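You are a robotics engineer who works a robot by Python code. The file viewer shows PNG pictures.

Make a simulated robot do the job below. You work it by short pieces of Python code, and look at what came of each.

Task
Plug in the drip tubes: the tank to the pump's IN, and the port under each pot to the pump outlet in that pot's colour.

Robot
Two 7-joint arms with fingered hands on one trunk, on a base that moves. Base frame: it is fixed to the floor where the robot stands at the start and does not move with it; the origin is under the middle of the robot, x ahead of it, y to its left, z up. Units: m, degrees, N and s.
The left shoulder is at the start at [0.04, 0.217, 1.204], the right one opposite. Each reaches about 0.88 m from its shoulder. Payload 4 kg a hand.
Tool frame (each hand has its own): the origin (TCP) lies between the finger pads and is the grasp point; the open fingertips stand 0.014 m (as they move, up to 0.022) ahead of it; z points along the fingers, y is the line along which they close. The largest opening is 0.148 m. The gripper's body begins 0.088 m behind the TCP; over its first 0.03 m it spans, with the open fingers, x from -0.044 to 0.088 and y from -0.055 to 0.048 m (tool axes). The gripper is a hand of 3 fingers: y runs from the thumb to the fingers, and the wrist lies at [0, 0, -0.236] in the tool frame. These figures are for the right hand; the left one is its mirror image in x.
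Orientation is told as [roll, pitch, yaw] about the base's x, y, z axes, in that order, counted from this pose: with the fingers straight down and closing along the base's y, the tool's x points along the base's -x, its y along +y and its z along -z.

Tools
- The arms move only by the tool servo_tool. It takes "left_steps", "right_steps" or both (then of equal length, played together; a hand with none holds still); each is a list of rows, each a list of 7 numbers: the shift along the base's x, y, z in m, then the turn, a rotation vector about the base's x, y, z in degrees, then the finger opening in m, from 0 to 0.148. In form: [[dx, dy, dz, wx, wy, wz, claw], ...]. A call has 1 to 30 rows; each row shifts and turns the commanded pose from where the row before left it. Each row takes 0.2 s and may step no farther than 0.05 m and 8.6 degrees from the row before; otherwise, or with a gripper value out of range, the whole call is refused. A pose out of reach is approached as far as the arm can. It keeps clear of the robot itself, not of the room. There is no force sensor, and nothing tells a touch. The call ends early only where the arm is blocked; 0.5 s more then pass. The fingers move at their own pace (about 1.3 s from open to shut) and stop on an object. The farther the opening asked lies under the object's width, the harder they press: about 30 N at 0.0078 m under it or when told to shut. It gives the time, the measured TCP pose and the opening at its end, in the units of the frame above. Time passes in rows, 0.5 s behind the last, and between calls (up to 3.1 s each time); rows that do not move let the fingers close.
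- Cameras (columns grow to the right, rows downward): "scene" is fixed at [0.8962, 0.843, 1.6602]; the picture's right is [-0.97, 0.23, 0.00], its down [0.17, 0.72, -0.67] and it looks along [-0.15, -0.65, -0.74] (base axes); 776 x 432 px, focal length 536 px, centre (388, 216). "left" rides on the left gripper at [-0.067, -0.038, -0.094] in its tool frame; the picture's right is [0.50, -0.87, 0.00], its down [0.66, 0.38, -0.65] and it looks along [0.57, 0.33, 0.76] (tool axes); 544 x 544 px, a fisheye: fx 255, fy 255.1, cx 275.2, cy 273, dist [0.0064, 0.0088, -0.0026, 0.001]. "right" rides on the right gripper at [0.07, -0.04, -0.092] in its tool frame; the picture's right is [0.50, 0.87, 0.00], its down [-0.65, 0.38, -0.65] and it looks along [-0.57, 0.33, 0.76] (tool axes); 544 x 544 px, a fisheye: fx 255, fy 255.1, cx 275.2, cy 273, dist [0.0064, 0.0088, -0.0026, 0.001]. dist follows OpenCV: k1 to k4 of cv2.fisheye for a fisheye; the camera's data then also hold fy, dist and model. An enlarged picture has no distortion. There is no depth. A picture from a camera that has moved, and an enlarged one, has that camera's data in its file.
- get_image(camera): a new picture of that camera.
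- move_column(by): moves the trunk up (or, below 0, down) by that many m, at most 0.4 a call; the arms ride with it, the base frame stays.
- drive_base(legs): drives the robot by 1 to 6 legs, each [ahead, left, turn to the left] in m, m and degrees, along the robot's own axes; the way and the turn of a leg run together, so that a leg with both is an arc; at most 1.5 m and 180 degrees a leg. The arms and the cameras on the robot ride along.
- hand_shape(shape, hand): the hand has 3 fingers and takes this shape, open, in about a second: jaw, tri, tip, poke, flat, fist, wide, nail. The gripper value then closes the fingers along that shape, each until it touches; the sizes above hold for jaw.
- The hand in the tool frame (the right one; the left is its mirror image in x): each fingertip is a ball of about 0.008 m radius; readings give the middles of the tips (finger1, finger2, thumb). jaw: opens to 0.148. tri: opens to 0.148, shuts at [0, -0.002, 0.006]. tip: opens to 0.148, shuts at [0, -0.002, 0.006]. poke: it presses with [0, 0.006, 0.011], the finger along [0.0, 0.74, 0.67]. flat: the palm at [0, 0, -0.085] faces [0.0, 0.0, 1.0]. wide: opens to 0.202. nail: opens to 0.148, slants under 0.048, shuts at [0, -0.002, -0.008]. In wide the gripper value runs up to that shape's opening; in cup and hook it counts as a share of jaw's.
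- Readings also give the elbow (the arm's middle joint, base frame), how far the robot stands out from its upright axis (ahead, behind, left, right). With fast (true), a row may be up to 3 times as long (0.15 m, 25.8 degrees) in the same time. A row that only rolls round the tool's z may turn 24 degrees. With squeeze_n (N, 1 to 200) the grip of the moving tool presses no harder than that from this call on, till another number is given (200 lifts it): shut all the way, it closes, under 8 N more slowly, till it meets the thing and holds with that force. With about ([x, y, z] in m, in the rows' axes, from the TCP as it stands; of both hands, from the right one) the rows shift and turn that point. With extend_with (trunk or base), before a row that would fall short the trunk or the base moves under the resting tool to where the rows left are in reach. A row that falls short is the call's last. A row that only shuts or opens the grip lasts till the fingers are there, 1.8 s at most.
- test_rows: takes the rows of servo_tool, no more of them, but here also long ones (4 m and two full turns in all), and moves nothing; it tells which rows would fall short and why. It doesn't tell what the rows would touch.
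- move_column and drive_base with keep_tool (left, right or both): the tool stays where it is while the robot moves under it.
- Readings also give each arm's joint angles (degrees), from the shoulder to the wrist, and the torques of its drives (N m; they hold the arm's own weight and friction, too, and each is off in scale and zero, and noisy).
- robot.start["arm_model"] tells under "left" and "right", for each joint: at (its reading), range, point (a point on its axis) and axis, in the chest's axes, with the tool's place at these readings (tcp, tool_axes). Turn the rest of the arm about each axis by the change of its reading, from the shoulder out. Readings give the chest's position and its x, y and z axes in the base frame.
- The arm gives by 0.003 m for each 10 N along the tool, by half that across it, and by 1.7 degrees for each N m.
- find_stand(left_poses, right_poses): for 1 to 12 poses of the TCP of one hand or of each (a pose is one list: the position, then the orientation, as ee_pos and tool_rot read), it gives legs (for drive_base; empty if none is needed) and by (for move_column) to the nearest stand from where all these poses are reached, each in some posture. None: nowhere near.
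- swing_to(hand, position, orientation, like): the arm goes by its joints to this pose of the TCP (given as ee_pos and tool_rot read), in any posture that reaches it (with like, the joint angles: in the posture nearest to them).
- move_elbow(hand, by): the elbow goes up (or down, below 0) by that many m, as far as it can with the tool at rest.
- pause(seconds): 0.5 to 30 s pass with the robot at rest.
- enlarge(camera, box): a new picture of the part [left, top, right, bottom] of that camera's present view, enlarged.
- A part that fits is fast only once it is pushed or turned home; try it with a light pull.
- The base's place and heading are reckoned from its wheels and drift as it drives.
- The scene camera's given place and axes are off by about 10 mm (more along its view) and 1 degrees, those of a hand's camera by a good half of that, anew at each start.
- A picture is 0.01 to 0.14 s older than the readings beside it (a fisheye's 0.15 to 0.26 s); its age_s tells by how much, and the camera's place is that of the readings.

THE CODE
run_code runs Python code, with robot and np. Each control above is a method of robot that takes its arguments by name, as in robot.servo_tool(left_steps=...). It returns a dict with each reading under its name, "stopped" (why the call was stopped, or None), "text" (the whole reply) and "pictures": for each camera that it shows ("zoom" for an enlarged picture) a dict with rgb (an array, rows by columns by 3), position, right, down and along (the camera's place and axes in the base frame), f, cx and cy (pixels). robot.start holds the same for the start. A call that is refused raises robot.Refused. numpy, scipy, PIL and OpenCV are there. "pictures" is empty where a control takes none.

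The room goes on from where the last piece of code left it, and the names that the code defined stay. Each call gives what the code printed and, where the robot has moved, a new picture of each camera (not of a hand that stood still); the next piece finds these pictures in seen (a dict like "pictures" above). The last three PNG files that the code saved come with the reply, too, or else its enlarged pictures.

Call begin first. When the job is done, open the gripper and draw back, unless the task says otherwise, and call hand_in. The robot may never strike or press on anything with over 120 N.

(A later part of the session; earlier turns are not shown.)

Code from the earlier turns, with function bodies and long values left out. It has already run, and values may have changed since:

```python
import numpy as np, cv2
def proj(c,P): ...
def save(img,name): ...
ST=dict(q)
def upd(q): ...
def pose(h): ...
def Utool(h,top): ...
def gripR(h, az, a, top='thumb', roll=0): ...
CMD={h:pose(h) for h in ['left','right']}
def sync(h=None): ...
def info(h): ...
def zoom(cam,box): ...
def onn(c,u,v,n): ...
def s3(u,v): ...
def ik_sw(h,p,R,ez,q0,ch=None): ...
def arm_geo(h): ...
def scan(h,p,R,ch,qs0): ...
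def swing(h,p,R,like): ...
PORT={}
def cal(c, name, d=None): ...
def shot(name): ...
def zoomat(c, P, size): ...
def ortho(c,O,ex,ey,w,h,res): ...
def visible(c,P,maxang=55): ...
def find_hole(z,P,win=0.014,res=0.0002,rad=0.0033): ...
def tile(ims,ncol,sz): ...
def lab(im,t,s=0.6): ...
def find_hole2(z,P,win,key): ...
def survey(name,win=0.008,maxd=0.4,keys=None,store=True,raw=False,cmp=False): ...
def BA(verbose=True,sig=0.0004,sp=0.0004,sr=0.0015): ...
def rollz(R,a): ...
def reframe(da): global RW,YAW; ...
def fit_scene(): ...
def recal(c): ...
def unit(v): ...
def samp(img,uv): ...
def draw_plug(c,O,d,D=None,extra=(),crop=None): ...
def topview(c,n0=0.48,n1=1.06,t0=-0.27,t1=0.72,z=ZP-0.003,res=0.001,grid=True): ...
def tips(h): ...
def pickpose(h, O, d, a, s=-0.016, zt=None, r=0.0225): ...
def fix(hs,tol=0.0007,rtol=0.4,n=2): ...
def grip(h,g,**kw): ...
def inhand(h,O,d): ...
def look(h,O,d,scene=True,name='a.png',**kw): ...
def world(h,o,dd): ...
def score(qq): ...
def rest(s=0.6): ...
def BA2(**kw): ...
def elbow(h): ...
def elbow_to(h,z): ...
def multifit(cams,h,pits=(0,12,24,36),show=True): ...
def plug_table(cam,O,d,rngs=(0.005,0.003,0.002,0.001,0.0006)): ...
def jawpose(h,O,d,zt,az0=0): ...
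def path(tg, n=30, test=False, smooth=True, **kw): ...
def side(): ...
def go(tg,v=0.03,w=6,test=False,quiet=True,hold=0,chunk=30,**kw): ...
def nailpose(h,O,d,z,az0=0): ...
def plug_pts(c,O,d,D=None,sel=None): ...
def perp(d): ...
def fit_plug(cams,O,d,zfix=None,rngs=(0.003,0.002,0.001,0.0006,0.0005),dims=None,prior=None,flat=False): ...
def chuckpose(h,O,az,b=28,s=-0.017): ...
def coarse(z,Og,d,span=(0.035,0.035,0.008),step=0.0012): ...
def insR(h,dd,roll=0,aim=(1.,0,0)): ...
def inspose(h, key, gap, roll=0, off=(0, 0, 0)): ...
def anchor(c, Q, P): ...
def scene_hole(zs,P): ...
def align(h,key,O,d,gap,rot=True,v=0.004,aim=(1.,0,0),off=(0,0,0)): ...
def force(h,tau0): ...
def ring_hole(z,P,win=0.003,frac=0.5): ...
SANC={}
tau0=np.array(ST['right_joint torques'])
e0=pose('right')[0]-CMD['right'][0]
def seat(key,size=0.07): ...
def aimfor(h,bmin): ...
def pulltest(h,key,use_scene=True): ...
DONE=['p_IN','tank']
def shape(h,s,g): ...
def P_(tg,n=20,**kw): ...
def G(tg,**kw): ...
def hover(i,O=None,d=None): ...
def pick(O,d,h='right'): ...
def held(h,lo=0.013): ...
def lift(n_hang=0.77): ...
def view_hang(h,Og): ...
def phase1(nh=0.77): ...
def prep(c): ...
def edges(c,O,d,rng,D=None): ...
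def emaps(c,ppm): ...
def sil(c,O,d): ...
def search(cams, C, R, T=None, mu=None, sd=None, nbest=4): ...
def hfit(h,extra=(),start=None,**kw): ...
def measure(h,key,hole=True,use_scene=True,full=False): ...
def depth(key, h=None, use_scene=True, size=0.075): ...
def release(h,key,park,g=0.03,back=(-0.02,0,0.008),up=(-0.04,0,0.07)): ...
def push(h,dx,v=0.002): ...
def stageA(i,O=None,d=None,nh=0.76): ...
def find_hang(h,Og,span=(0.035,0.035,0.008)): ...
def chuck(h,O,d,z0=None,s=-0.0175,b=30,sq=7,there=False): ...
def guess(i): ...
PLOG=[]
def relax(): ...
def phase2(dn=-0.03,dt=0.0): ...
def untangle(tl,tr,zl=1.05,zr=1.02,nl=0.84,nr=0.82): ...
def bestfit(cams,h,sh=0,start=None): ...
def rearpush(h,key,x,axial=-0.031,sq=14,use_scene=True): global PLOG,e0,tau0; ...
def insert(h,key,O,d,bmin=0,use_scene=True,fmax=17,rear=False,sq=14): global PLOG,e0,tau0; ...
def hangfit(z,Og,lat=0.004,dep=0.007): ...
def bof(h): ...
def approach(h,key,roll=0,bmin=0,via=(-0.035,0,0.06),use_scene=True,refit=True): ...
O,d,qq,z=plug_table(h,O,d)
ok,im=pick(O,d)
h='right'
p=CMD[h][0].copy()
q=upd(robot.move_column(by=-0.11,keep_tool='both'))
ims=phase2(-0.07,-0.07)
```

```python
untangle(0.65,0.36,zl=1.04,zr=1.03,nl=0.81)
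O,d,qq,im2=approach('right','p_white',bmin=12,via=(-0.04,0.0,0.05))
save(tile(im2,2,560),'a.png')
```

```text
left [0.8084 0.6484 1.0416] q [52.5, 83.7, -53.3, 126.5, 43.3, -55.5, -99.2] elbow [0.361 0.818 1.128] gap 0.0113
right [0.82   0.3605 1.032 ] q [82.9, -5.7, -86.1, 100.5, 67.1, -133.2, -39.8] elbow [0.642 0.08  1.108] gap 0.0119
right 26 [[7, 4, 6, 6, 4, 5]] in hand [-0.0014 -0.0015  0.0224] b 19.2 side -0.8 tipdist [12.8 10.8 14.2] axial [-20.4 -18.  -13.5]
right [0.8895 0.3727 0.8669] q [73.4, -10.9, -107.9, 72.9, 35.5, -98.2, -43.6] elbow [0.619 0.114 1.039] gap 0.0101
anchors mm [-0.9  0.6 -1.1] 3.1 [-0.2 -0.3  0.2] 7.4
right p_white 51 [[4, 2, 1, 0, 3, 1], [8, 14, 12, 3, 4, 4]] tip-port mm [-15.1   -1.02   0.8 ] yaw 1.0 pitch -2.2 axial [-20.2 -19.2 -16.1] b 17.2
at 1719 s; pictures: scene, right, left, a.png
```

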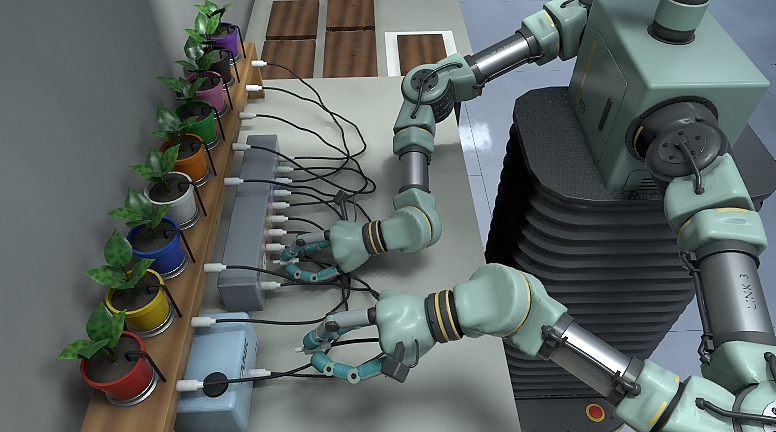

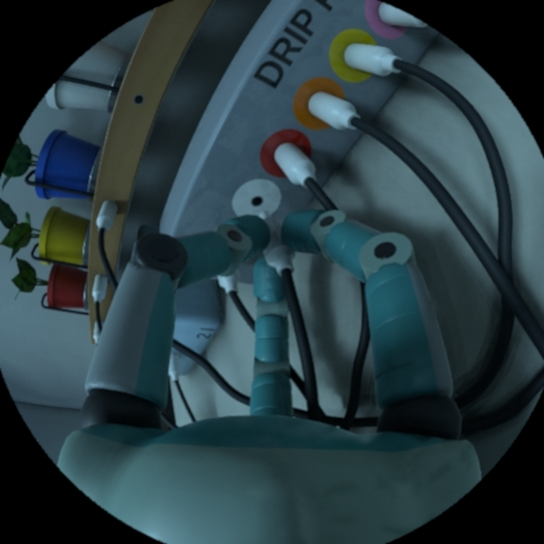

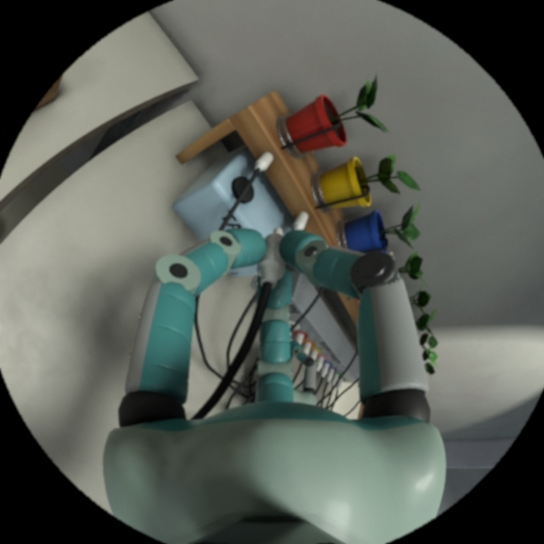

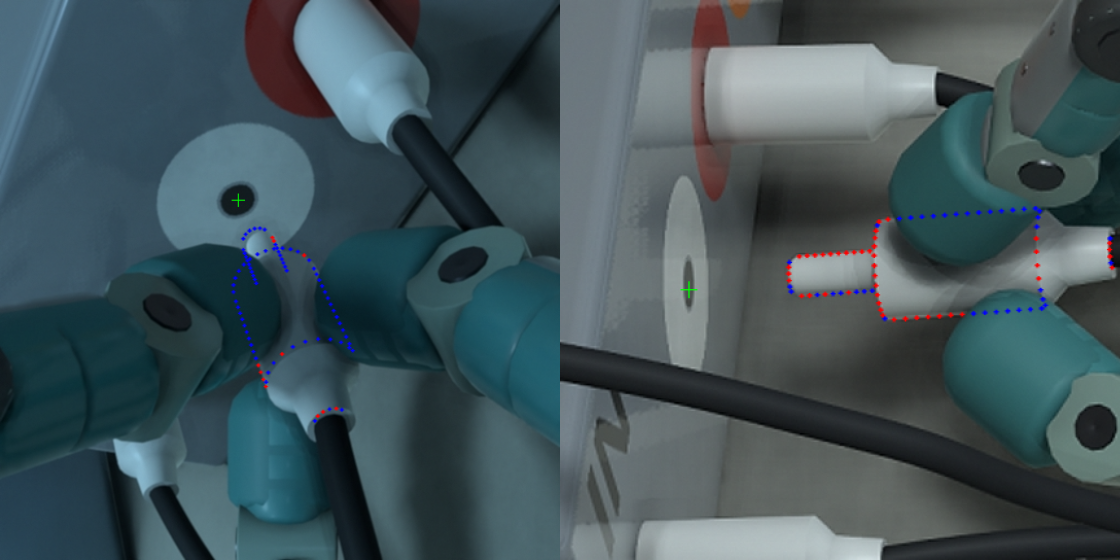

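```python
ok,ims=insert('right','p_white',O,d,bmin=12,rear=True); print(ok); save(tile(ims,3,420),'a.png')
```

```text
anchors mm [-0.9  1.2 -0.6] 3.2 [-0.2  0.5 -0.5] 6.5
right p_white 58 [[4, 3, 7, 6, 3, 5], [7, 12, 13, 6, 5, 5]] tip-port mm [-6.04  0.55 -1.51] yaw -1.3 pitch -2.5 axial [-20.  -19.1 -16.6] b 14.7
['+4:-0.6/-0.1N', '+4:-1.6/2.2N', '+3:-1.9/3.3N', '+3:-3.1/5.9N']
p_white stand-off mm 5.7 score 19.8
gap 0.0062
p_white stand-off mm 5.8 score 16.1
['+3:-4.6/9.1N', '+3:-5.6/15.7N', '+2:-3.6/13.6N', '+2:-5.7/14.4N', '+2:-7.6/16.3N']
p_white stand-off mm -0.4 score 15.2
p_white stand-off mm 0.0 score 16.6
['-1:0.4/-1.4N', '-2:1.7/-1.3N', '-2:4.8/-5.8N', '+8:-4.5/8.8N', '-4:-0.7/2.2N']
True
at 1755 s; pictures: scene, right, a.png
```

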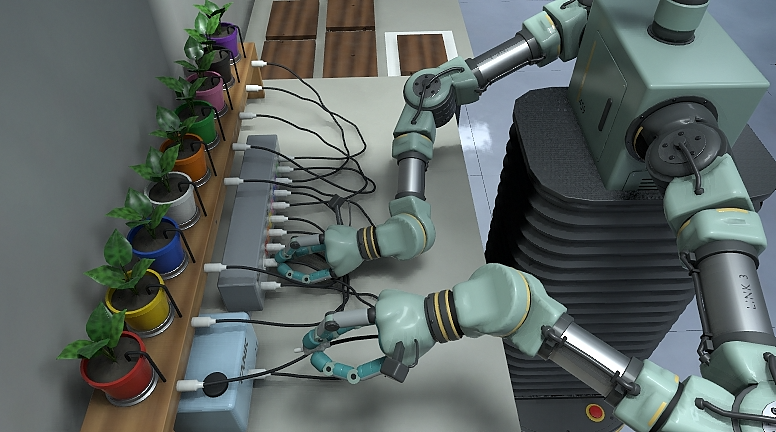

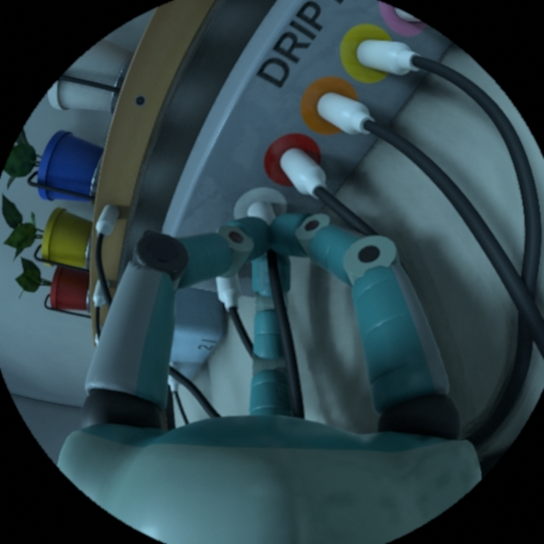

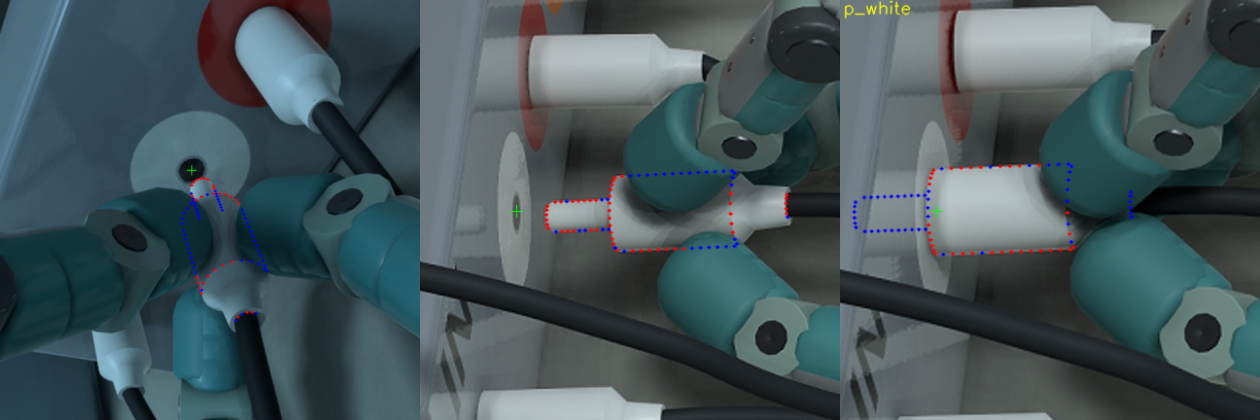

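```python
h='right'; key='p_white'; park=[0.78,0.0,1.13]
push(h,0.004,v=0.002); print(PLOG[-1]); push(h,-0.004,v=0.004)
G({h:(None,None,0.028)},hold=1); p,R=CMD[h]
P_({h:[(p+[-0.012,0.0,0.004],R),(p+[-0.03,-0.005,0.08],R),(p+[-0.06,-0.02,0.18],gripR(h,0,62)),(park,gripR(h,0,55))]},n=28); DONE.append(key)
ims=[depth(k)[1] for k in ('p_white','p_red','p_orange','s_red')]
save(tile(ims,4,340),'a.png')
```

```text
+4:-4.5/9.7N
p_white stand-off mm -0.3 score 26.4
p_red stand-off mm 0.6 score 27.9
p_orange stand-off mm 0.2 score 27.9
s_red stand-off mm 0.0 score 30.4
at 1769 s; pictures: scene, right, a.png
```

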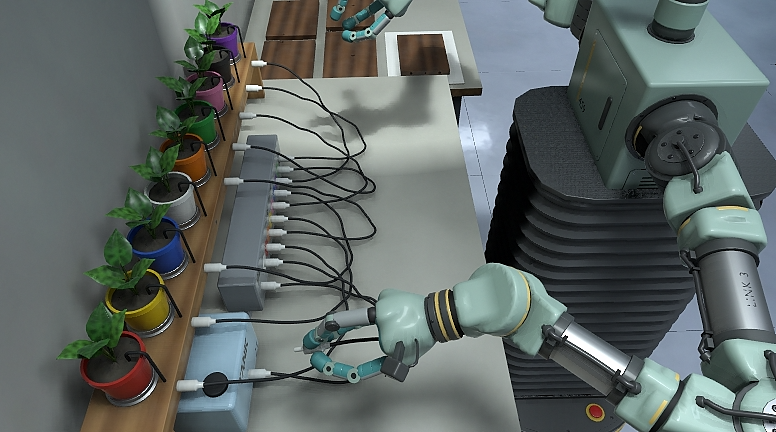

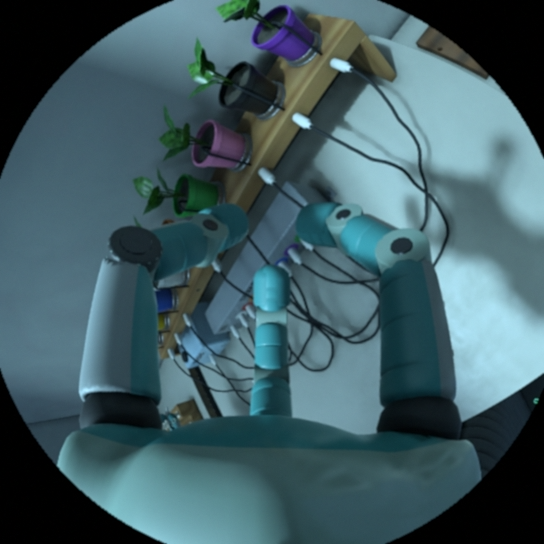

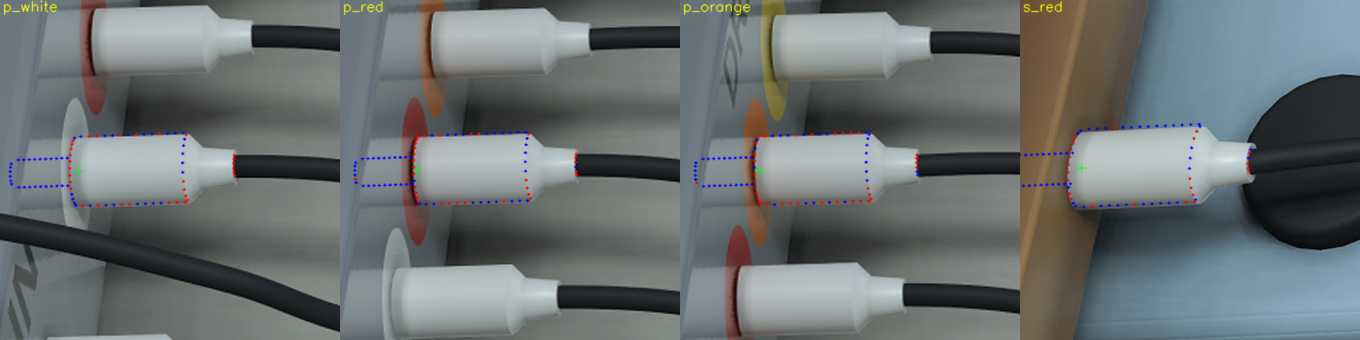

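```python
h2='left'
P_({h2:[([0.80,0.50,1.06],gripR(h2,0,68)),([0.85,0.36,1.05],gripR(h2,0,70))]},n=18); held(h2,0.006); info(h2)
O,d,qq,im2=approach(h2,'s_white',via=(-0.04,0,0.03))
save(tile(im2,2,560),'a.png')
```

```text
left [0.8483 0.3588 1.0517] q [65.1, 31.4, -61.7, 128.1, 51.7, -121.8, -70.4] elbow [0.595 0.616 1.025] gap 0.0103
left 27 [[4, 2, 8, 6, 4, 7]] in hand [-0.0018 -0.0004  0.0196] b 5.4 side 0.4 tipdist [10.9 13.  14. ] axial [-13.5 -14.1 -12.7]
elbow low left [0.5887 0.5974 0.9917]
left [0.9607 0.3514 0.9577] q [61.1, 28.7, -78.4, 97.9, 3.5, -80.3, -69.8] elbow [0.589 0.597 0.992] gap 0.0103
anchors mm [-0.3 -0.8  0.1] 2.9 [-0.2  0.5 -0.5] 3.4
left s_white 55 [[1, 1, 5, 4, 2, 6], [7, 6, 14, 4, 6, 5]] tip-port mm [-14.67  -2.29   1.99] yaw 0.0 pitch -0.1 axial [-15.7 -16.5 -15. ] b 5.4
at 1779 s; pictures: scene, left, a.png
```

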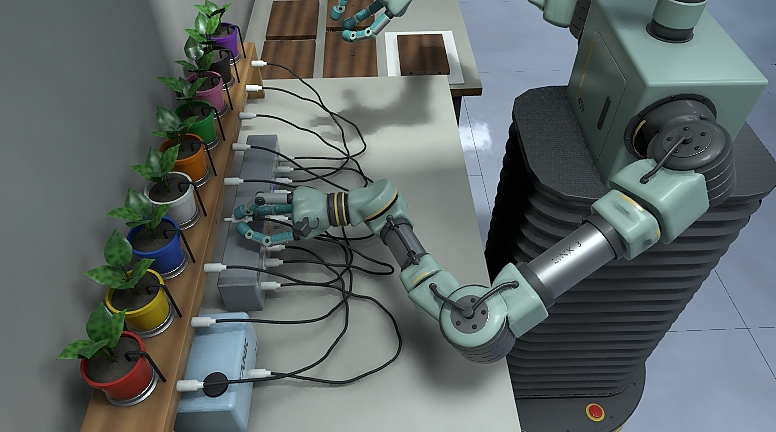

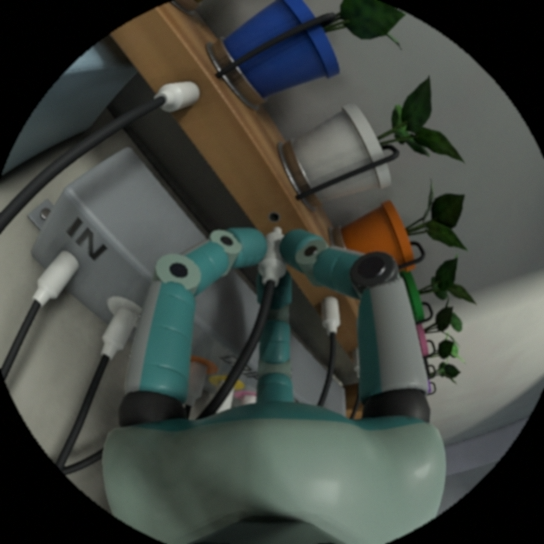

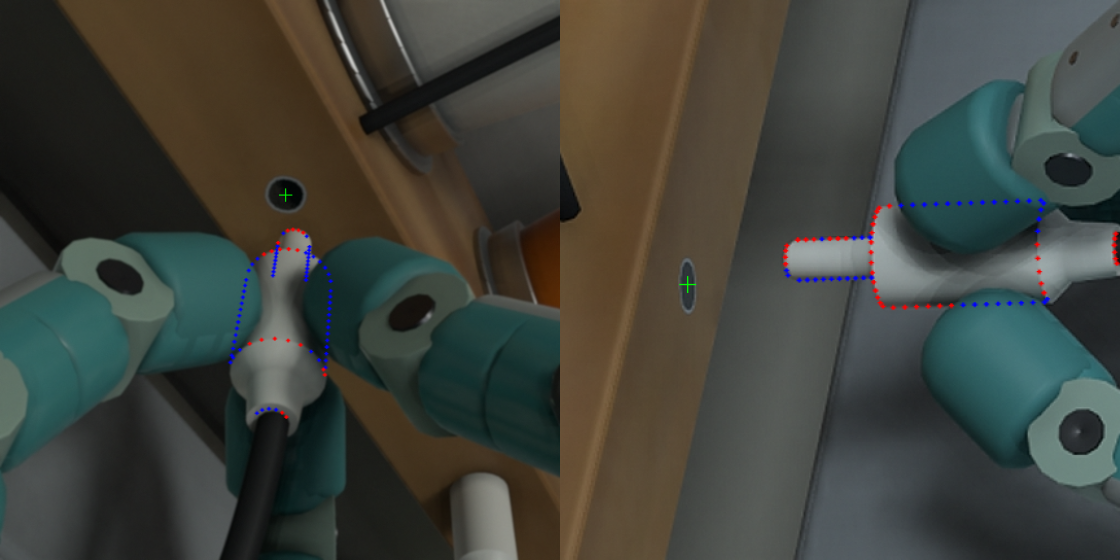

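```python
elbow_to('left',1.05); rest(0.5); info('left')
O,d,qq,im2=measure('left','s_white')
ok,ims=insert('left','s_white',O,d); print(ok); save(tile(ims,3,420),'a.png')
```

```text
left [0.9607 0.3514 0.9578] q [74.4, 29.0, -98.6, 97.7, 10.0, -85.9, -52.2] elbow [0.615 0.601 1.058] gap 0.0116
anchors mm [-0.3 -0.7  0. ] 3.1 [-0.2  0.4 -0.4] 3.4
left s_white 56 [[3, 4, 5, 5, 1, 5], [8, 9, 14, 4, 4, 5]] tip-port mm [-14.99  -2.21   2.85] yaw -0.3 pitch 1.9 axial [-16.6 -16.  -15. ] b 7.4
anchors mm [-0.1 -0.8  0.7] 3.1 [-0.1  0.4 -0.4] 2.5
left s_white 56 [[4, 3, 9, 4, 0, 5], [5, 10, 14, 4, 4, 4]] tip-port mm [-5.23 -0.2  -0.23] yaw 0.5 pitch -0.5 axial [-16.8 -16.  -15.1] b 6.8
['+4:-0.5/0.8N', '+4:-2.7/5.2N', '+5:-2.3/5.4N', '+3:-3.2/10.2N', '+3:-4.0/10.3N', '+3:-4.3/11.7N', '+2:-5.8/19.1N']
s_white stand-off mm -0.7 score 20.7
s_white stand-off mm -0.7 score 20.8
['-7:0.1/2.1N', '-2:1.3/-0.9N', '-2:2.2/-5.7N', '+8:-3.6/10.6N', '-4:-0.1/4.7N']
True
at 1800 s; pictures: scene, left, a.png
```

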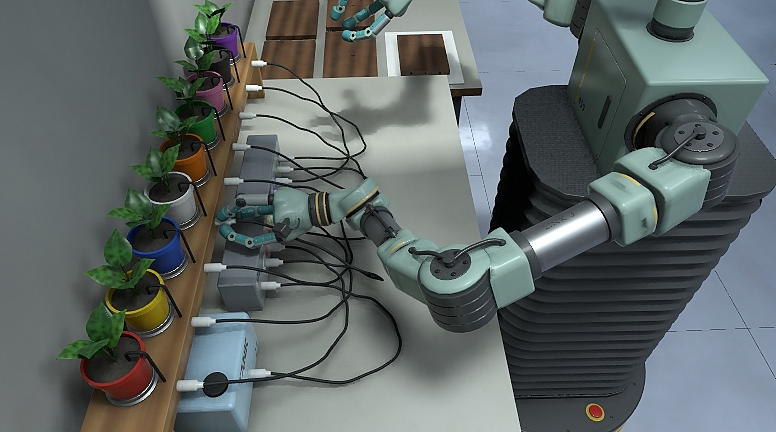

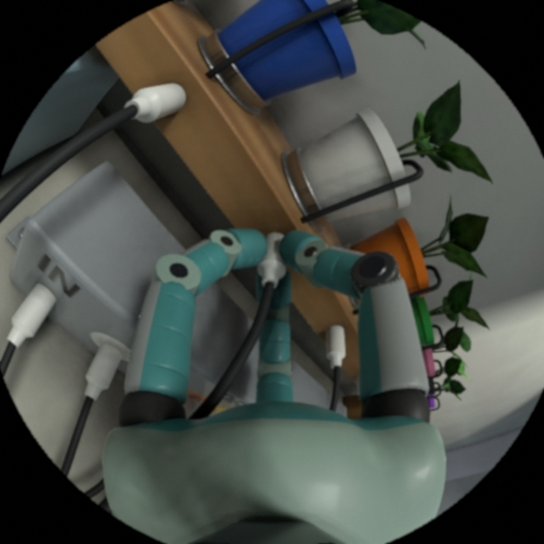

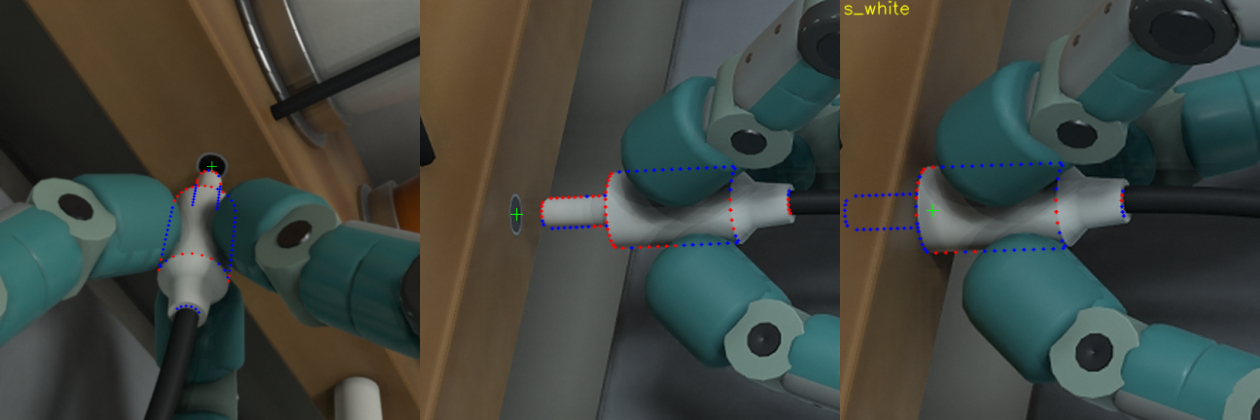

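```python
release('left','s_white',[0.70,0.74,1.16],g=0.03)
relax()
KEYS=['p_black','p_green','p_purple','p_blue','p_pink','p_yellow','p_orange','p_red','p_white','p_IN','tank']+['s_'+c for c in 'purple black pink green orange white blue yellow red'.split()]
DEP={}; ims=[]
for k in KEYS:
    DEP[k],im=depth(k); ims.append(im)
save(tile(ims,5,280),'a.png'); save(topview(shot('scene')),'b.png')
```

```text
right [ 0.7765 -0.0008  1.1282] q [75.4, 45.6, -43.7, 133.4, 99.8, -134.8, -68.6] elbow [ 0.544 -0.232  1.105] gap 0.0279
left [0.6994 0.7378 1.1615] q [109.6, 97.9, -76.3, 120.3, 105.5, -82.1, -131.0] elbow [0.275 0.82  1.152] gap 0.0293
p_black stand-off mm 0.0 score 23.0
p_green stand-off mm 0.4 score 27.6
p_purple stand-off mm 0.3 score 20.5
p_blue stand-off mm 0.6 score 27.1
p_pink stand-off mm 0.6 score 28.9
p_yellow stand-off mm 0.4 score 27.4
p_orange stand-off mm 0.3 score 16.3
p_red stand-off mm 0.5 score 28.0
p_white stand-off mm -0.2 score 26.3
p_IN stand-off mm -0.3 score 26.2
tank stand-off mm -0.3 score 22.1
s_purple stand-off mm -0.3 score 28.8
s_black stand-off mm -0.4 score 28.5
s_pink stand-off mm -0.2 score 25.9
s_green stand-off mm 0.1 score 26.3
s_orange stand-off mm -0.3 score 26.5
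s_white stand-off mm -0.6 score 26.7
s_blue stand-off mm -0.3 score 28.7
s_yellow stand-off mm -0.2 score 31.2
s_red stand-off mm 0.0 score 30.5
at 1808 s; pictures: scene, left, a.png, b.png
```

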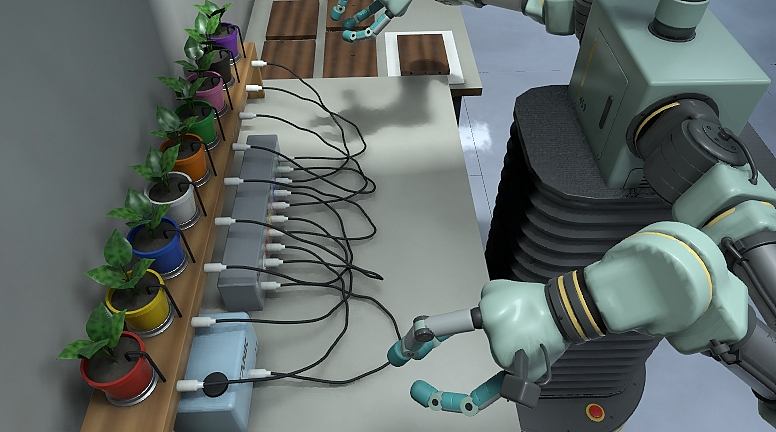

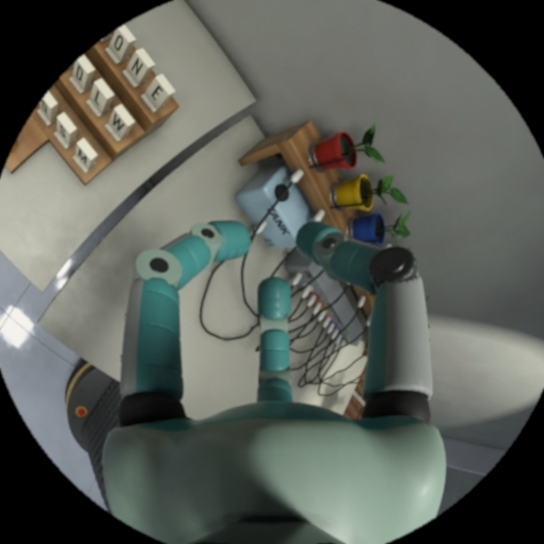

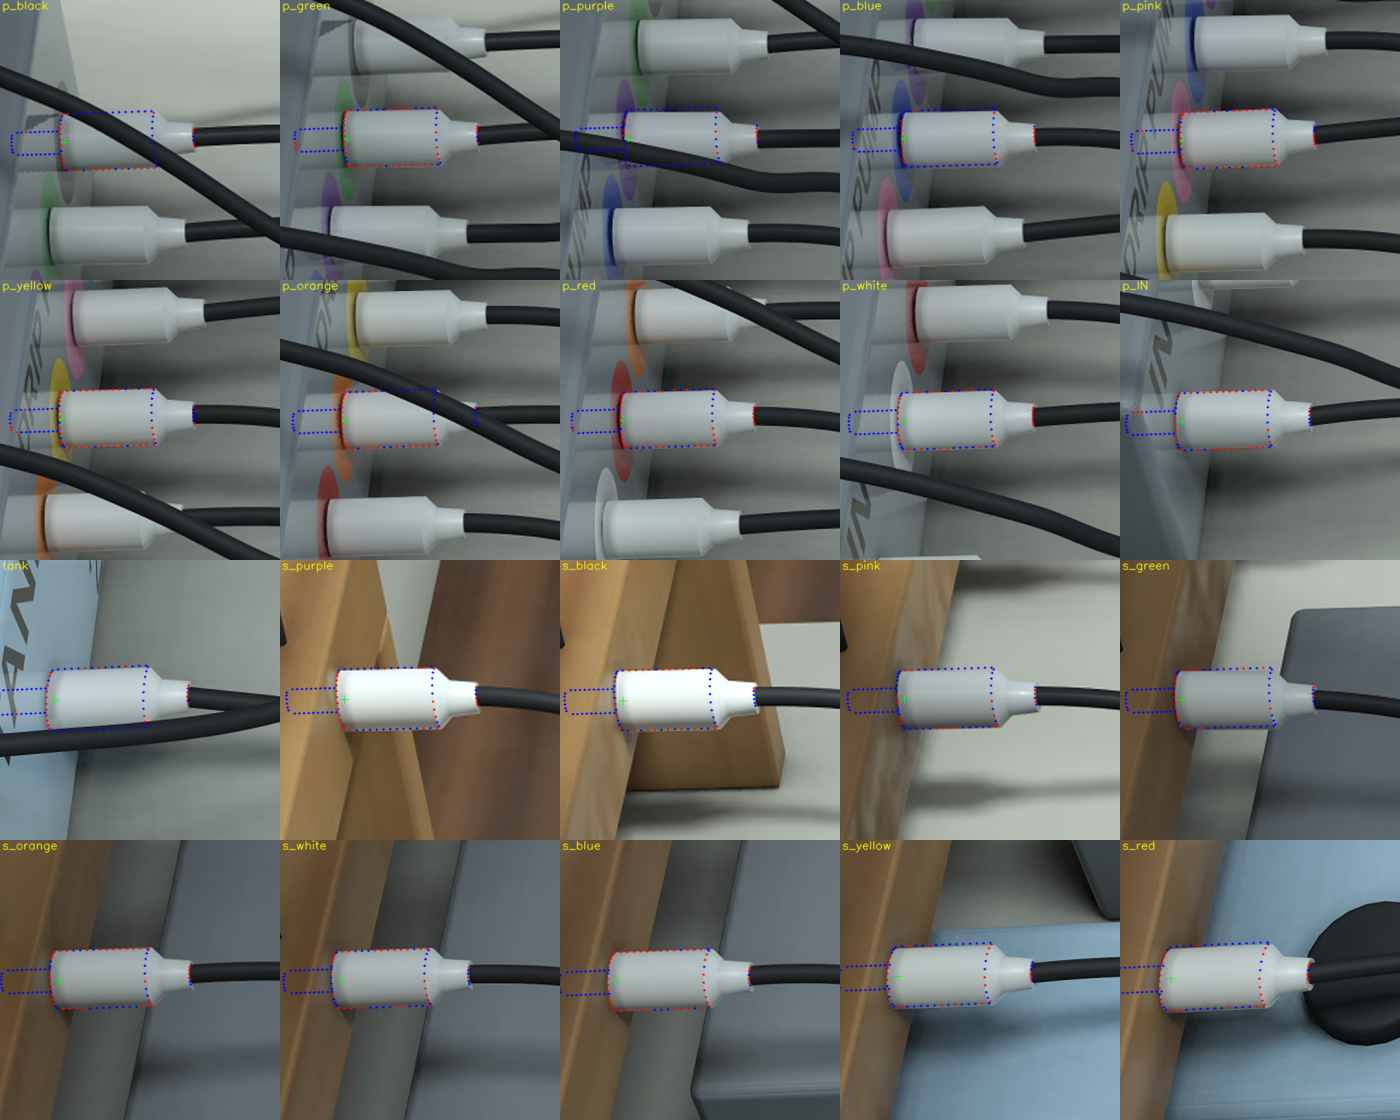

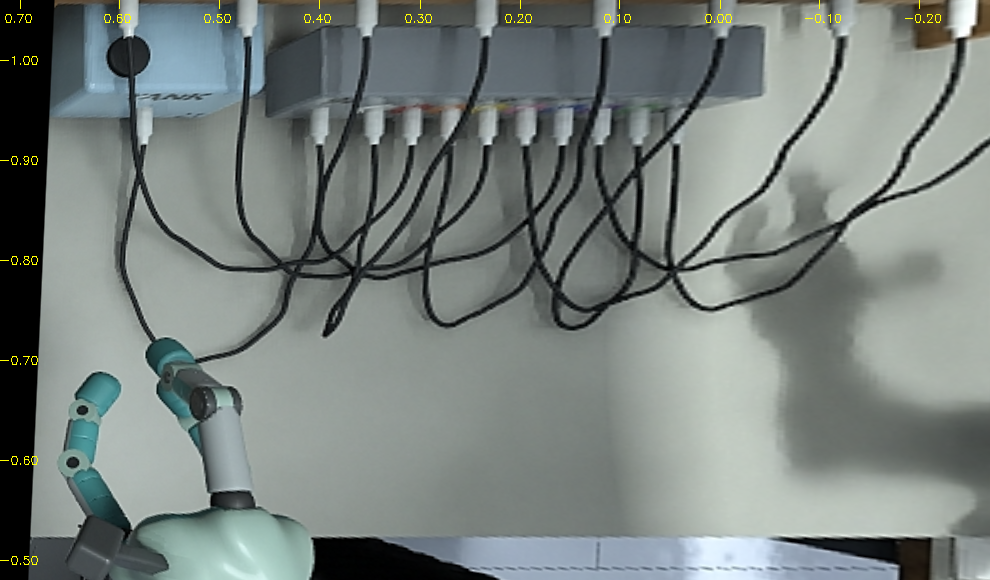

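```python
h='right'
go({h:(None,None,0.0)},hold=1,squeeze_n=20); rest(0.5); print(ST[h+'_fingertips'],ST[h+'_finger_gap'])
P_({h:[([0.80,0.15,1.08],gripR(h,0,45)),([0.86,0.24,1.01],gripR(h,0,42))]},n=18); rest(0.6); info(h)
cR=shot('right'); cS=shot('scene')
zR=zoomat(cR,np.array([0.90,0.23,0.87]),0.36); zS=zoomat(cS,np.array([0.90,0.23,0.87]),0.34)
save(zR['rgb'],'a.png'); save(zS['rgb'],'b.png')
```

```text
[[0.0055, 0.0028, 0.0059], [-0.0046, 0.0023, 0.0056], [-0.0001, -0.0057, 0.0055]] 0.0002
right [0.8597 0.2396 1.0079] q [76.1, 8.9, -65.6, 99.1, 82.1, -129.6, -64.0] elbow [ 0.641 -0.014  1.08 ] gap 0.0002
at 1815 s; pictures: scene, right, a.png, b.png
```

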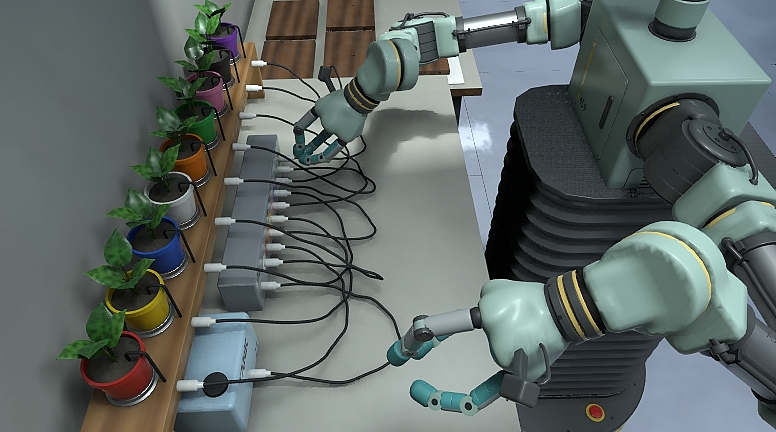

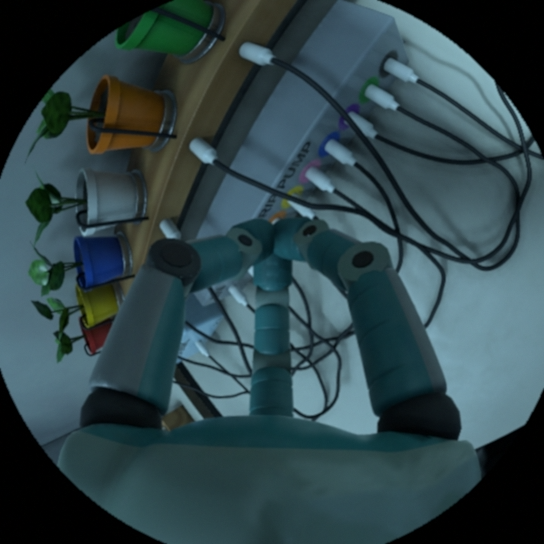

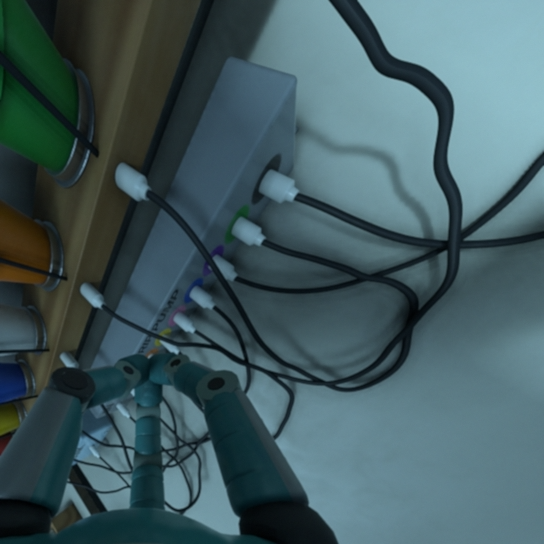

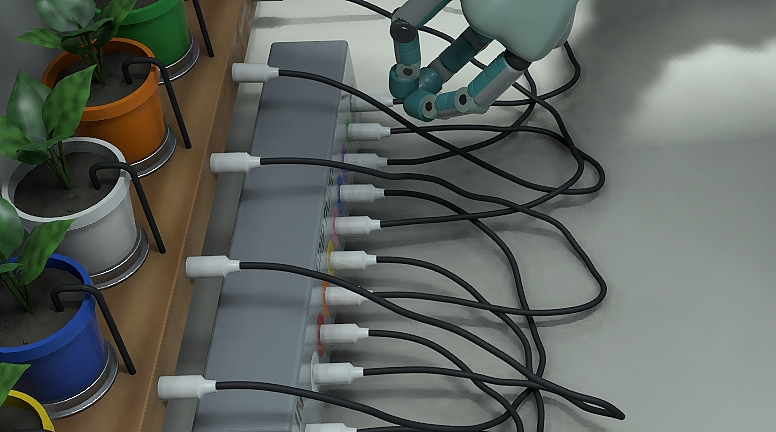

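```python
def rayof(c,uv):
    v=c['along']+c['right']*(uv[0]-c['cx'])/c['f']+c['down']*(uv[1]-c['cy'])/c['f']; return unit(v)
def arc3(sp,hp,zs=np.arange(0.82,0.97,0.001)):
    hp=np.array(hp,float); D=np.concatenate([np.linspace(a,b,40) for a,b in zip(hp[:-1],hp[1:])]); out=[]
    for uv in sp:
        v=rayof(zS,uv); Pz=zS['position']+((zs-zS['position'][2])/v[2])[:,None]*v
        u=np.array([proj(cR,p) for p in Pz]); dd=np.linalg.norm(u[:,None]-D[None],axis=2).min(1); k=dd.argmin(); out.append(Pz[k]); print(Pz[k].round(3),'%.1f'%dd[k])
    return np.array(out)
print('green'); AG=arc3([(278,73),(330,82),(380,105),(430,135),(480,165),(530,185)],[(272,60),(300,75),(330,100),(355,130),(378,165),(400,200),(430,240),(470,263)])
print('orange'); AO=arc3([(260,162),(330,163),(380,172),(430,178),(480,197),(520,210)],[(215,163),(240,177),(270,191),(300,203),(330,207),(355,212),(385,228),(420,250)])
```

```text
green
[0.978 0.154 0.954] 0.4
[0.939 0.157 0.946] 0.7
[0.902 0.167 0.93 ] 0.3
[0.865 0.182 0.91 ] 0.8
[0.828 0.193 0.887] 0.4
[0.79  0.193 0.863] 0.4
orange
[0.978 0.254 0.956] 1.1
[0.93  0.246 0.945] 0.2
[0.897 0.238 0.926] 0.5
[0.864 0.22  0.901] 0.2
[0.829 0.215 0.873] 0.6
[0.799 0.211 0.853] 8.4
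at 1815 s; pictures: none, as the robot has not moved
```

```python
def pre_press(h,key,dt0=0.0,a=42,az=0,ztop=0.99,hz=0.0172):
    P=PORT[key]; R=gripR(h,az,a)
    p0=CMD[h][0]
    wp=[]
    if abs(p0[1]-(P[1]+dt0))>0.01 or p0[2]>ztop+0.01: wp.append(([P[0]-0.055,P[1]+dt0,max(ztop,P[2]+0.06)],R))
    if wp: P_({h:wp},n=10)
    P_({h:[([P[0]-0.052,P[1]+dt0,P[2]+0.04],R),([P[0]-0.046,P[1],P[2]+0.025],R)]},n=14)
    G({h:(P+[-0.042,0,hz],R,None)},v=0.004); fix(h,tol=0.0008,n=1); rest(0.5)
    print('at',((pose(h)[0]-P)*1000).round(1)); 
    z=zoomat(shot(h),P-[0.025,0,0],0.10); zs=zoomat(shot('scene'),P-[0.03,0,-0.005],0.10)
    return [z['rgb'],zs['rgb'][:,172:604]]
ims=pre_press('right','p_red',dt0=-0.02); save(tile(ims,2,560),'a.png')
```

```text
at [-42.2   0.8  15.5]
at 1822 s; pictures: scene, right, a.png
```

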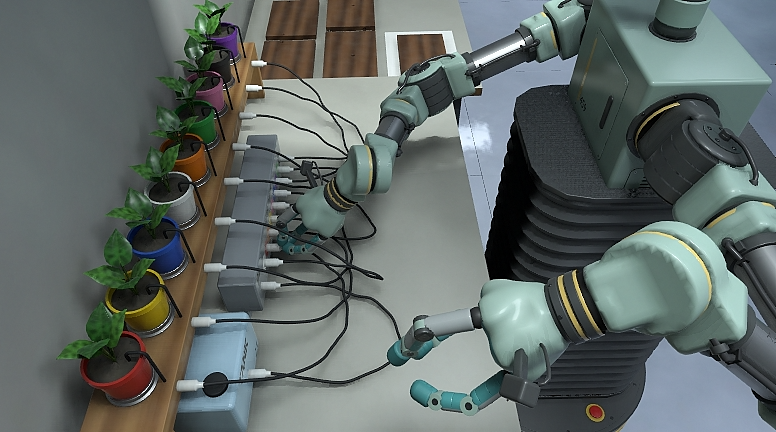

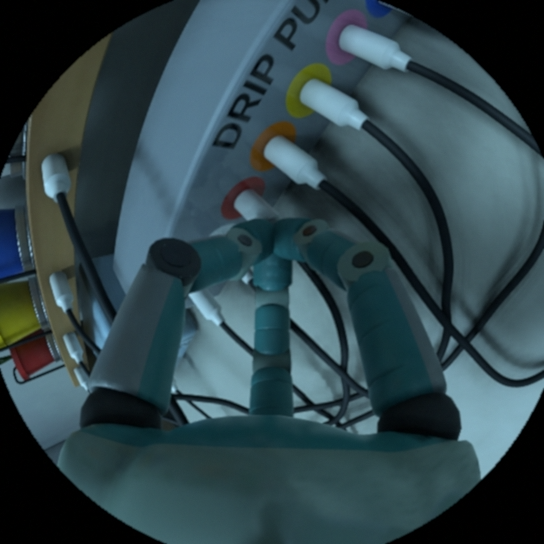

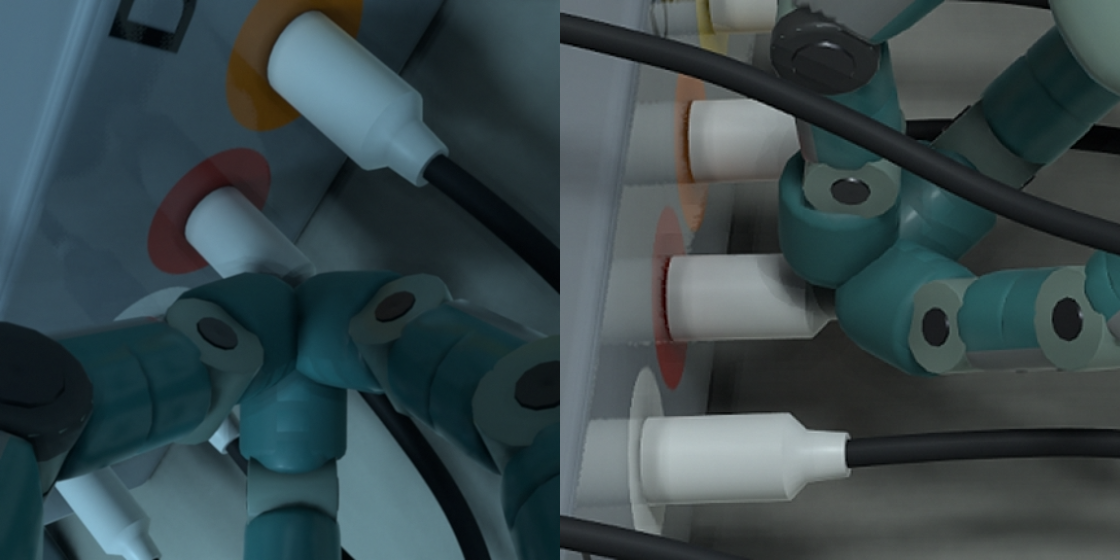

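```python
def do_press(h,key,fmax=11,emax=0.006,nmax=8):
    global tau0,e0,PLOG
    PLOG=[]; tau0=np.array(ST[h+'_joint torques']); e0=pose(h)[0]-CMD[h][0]; tot=0
    for i in range(nmax):
        dx=0.004 if i<1 else 0.0025; e,F=push(h,dx); tot+=dx; PLOG[-1]+='(z%.1f)'%(e[2]*1000)
        if (F[0]>fmax and e[0]<-0.003) or e[0]<-emax or e[2]>0.005: break
    rest(0.5); print(PLOG,'at',((pose(h)[0]-PORT[key])*1000).round(1))
    x,im=depth(key)
    return x,im,e
def leave(h,key,e,dt0=0.0,ztop=0.99):
    P=PORT[key]; p,R=CMD[h]
    G({h:(p+[min(e[0],0)-0.001,0,0.002],None,None)},v=0.003)
    p,R=CMD[h]
    P_({h:[(p+[-0.005,0,0.008],R),([P[0]-0.052,P[1]+dt0,P[2]+0.045],R),([P[0]-0.055,P[1]+dt0,max(ztop,P[2]+0.06)],R)]},n=14)
x,im,e=do_press('right','p_red'); save(im,'a.png')
```

```text
['+4:-1.1/3.2N(z1.6)', '+2:0.7/-1.0N(z0.4)', '+2:-0.9/0.1N(z1.4)', '+2:-2.9/4.9N(z1.8)', '+2:-4.8/11.0N(z1.8)', '+2:-6.3/16.1N(z3.0)'] at [-31.9   1.3  18.6]
p_red stand-off mm 0.1 score 11.2
at 1827 s; pictures: scene, right, a.png
```

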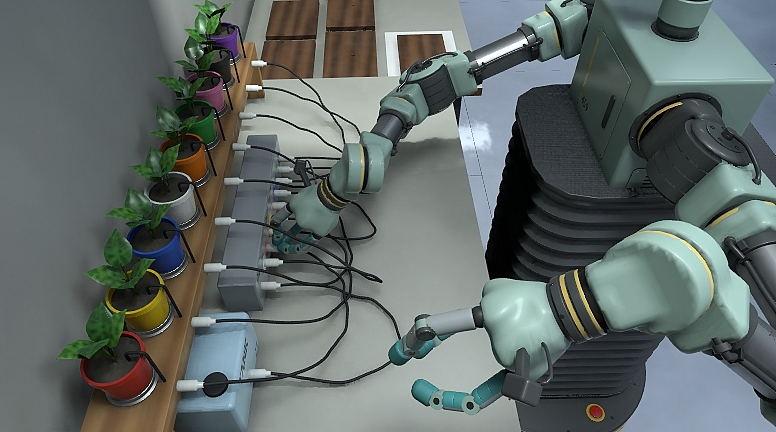

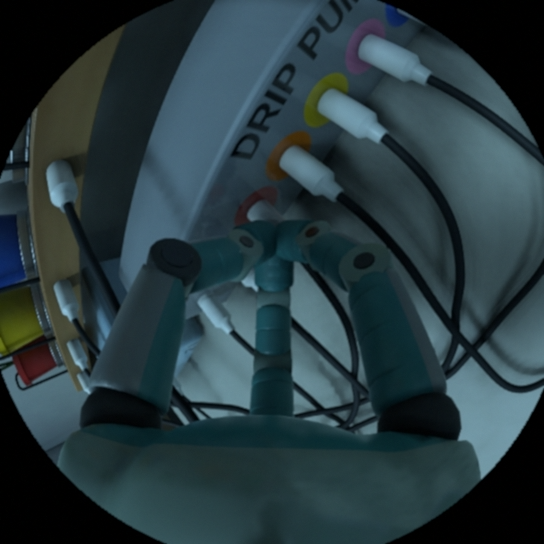

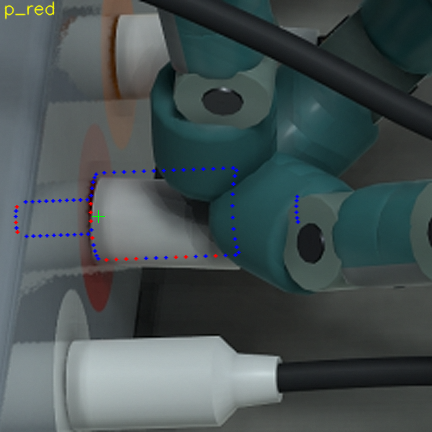

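```python
leave('right','p_red',e,dt0=-0.02)
rest(0.5)
ims=[depth(k)[1] for k in ('p_red','p_white','p_orange','s_white')]
save(tile(ims,4,340),'a.png')
```

```text
p_red stand-off mm 0.1 score 25.2
p_white stand-off mm -0.2 score 26.9
p_orange stand-off mm 0.3 score 20.0
s_white stand-off mm -0.4 score 27.1
at 1832 s; pictures: scene, right, a.png
```

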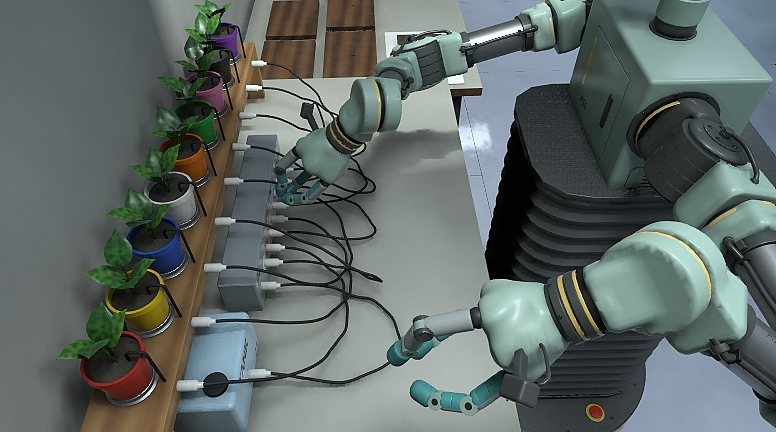

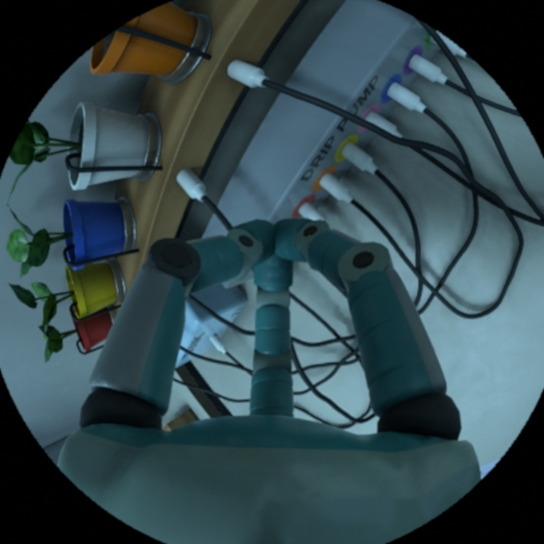

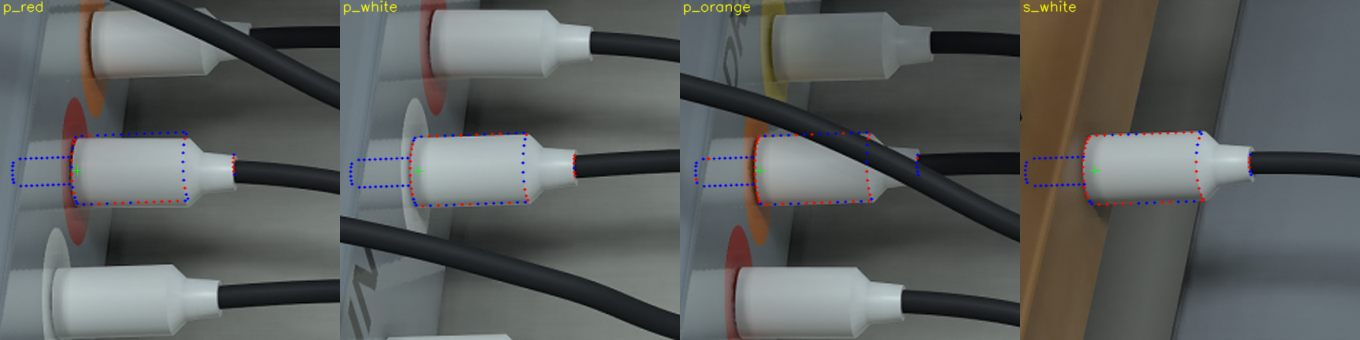

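```python
def seat(key,h=None,size=0.075):
    P=PORT[key]; X=np.array([1.,0,0]); cams=[]
    zs=zoomat(shot('scene'),P-[0.02,0,0],size); zs['position']=zs['position']+SANC.get(key,0); cams.append(zs)
    if h: cams.append(zoomat(shot(h),P-[0.02,0,0],size))
    out=[]
    for c in cams:
        O,d,D,qq=fit_plug([c],P.copy(),X,rngs=(0.0015,0.001,0.0006),prior=lambda O,d:np.r_[(O-P)[1:]/0.001,d[1:]/0.08])
        a=proj(c,O); b=proj(c,O-0.03*d); a0=proj(c,P); b0=proj(c,P-0.03*X)
        ang=np.degrees(np.arctan2(*(b-a)[::-1])-np.arctan2(*(b0-a0)[::-1]))
        print(key,c['name'],((O-P)*1000).round(2),'image angle %.1f'%ang,list(qq[0].values())); out.append(draw_plug(c,O,d))
    return out
for k in ('p_white','p_red','p_yellow','p_pink','p_blue','p_green'): seat(k)
```

```text
p_white scene [-0.02  0.39 -0.15] image angle -0.0 [23, 0, 11, 0, 5, 4]
p_red scene [-0.27  0.55 -0.05] image angle 2.2 [22, 0, 13, 0, 4, 4]
p_yellow scene [-0.32  0.21  0.22] image angle 0.4 [25, 2, 13, 1, 4, 7]
p_pink scene [-0.56  0.52  0.36] image angle -0.3 [24, 0, 13, 1, 2, 6]
p_blue scene [-0.59  0.51 -0.5 ] image angle 0.2 [4, 2, 11, 2, 0, 0]
p_green scene [-0.36  0.56 -0.83] image angle -0.8 [4, 0, 0, 3, 6, 5]
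at 1832 s; pictures: 2422_zoom.png, 2424_zoom.png, 2426_zoom.png
```

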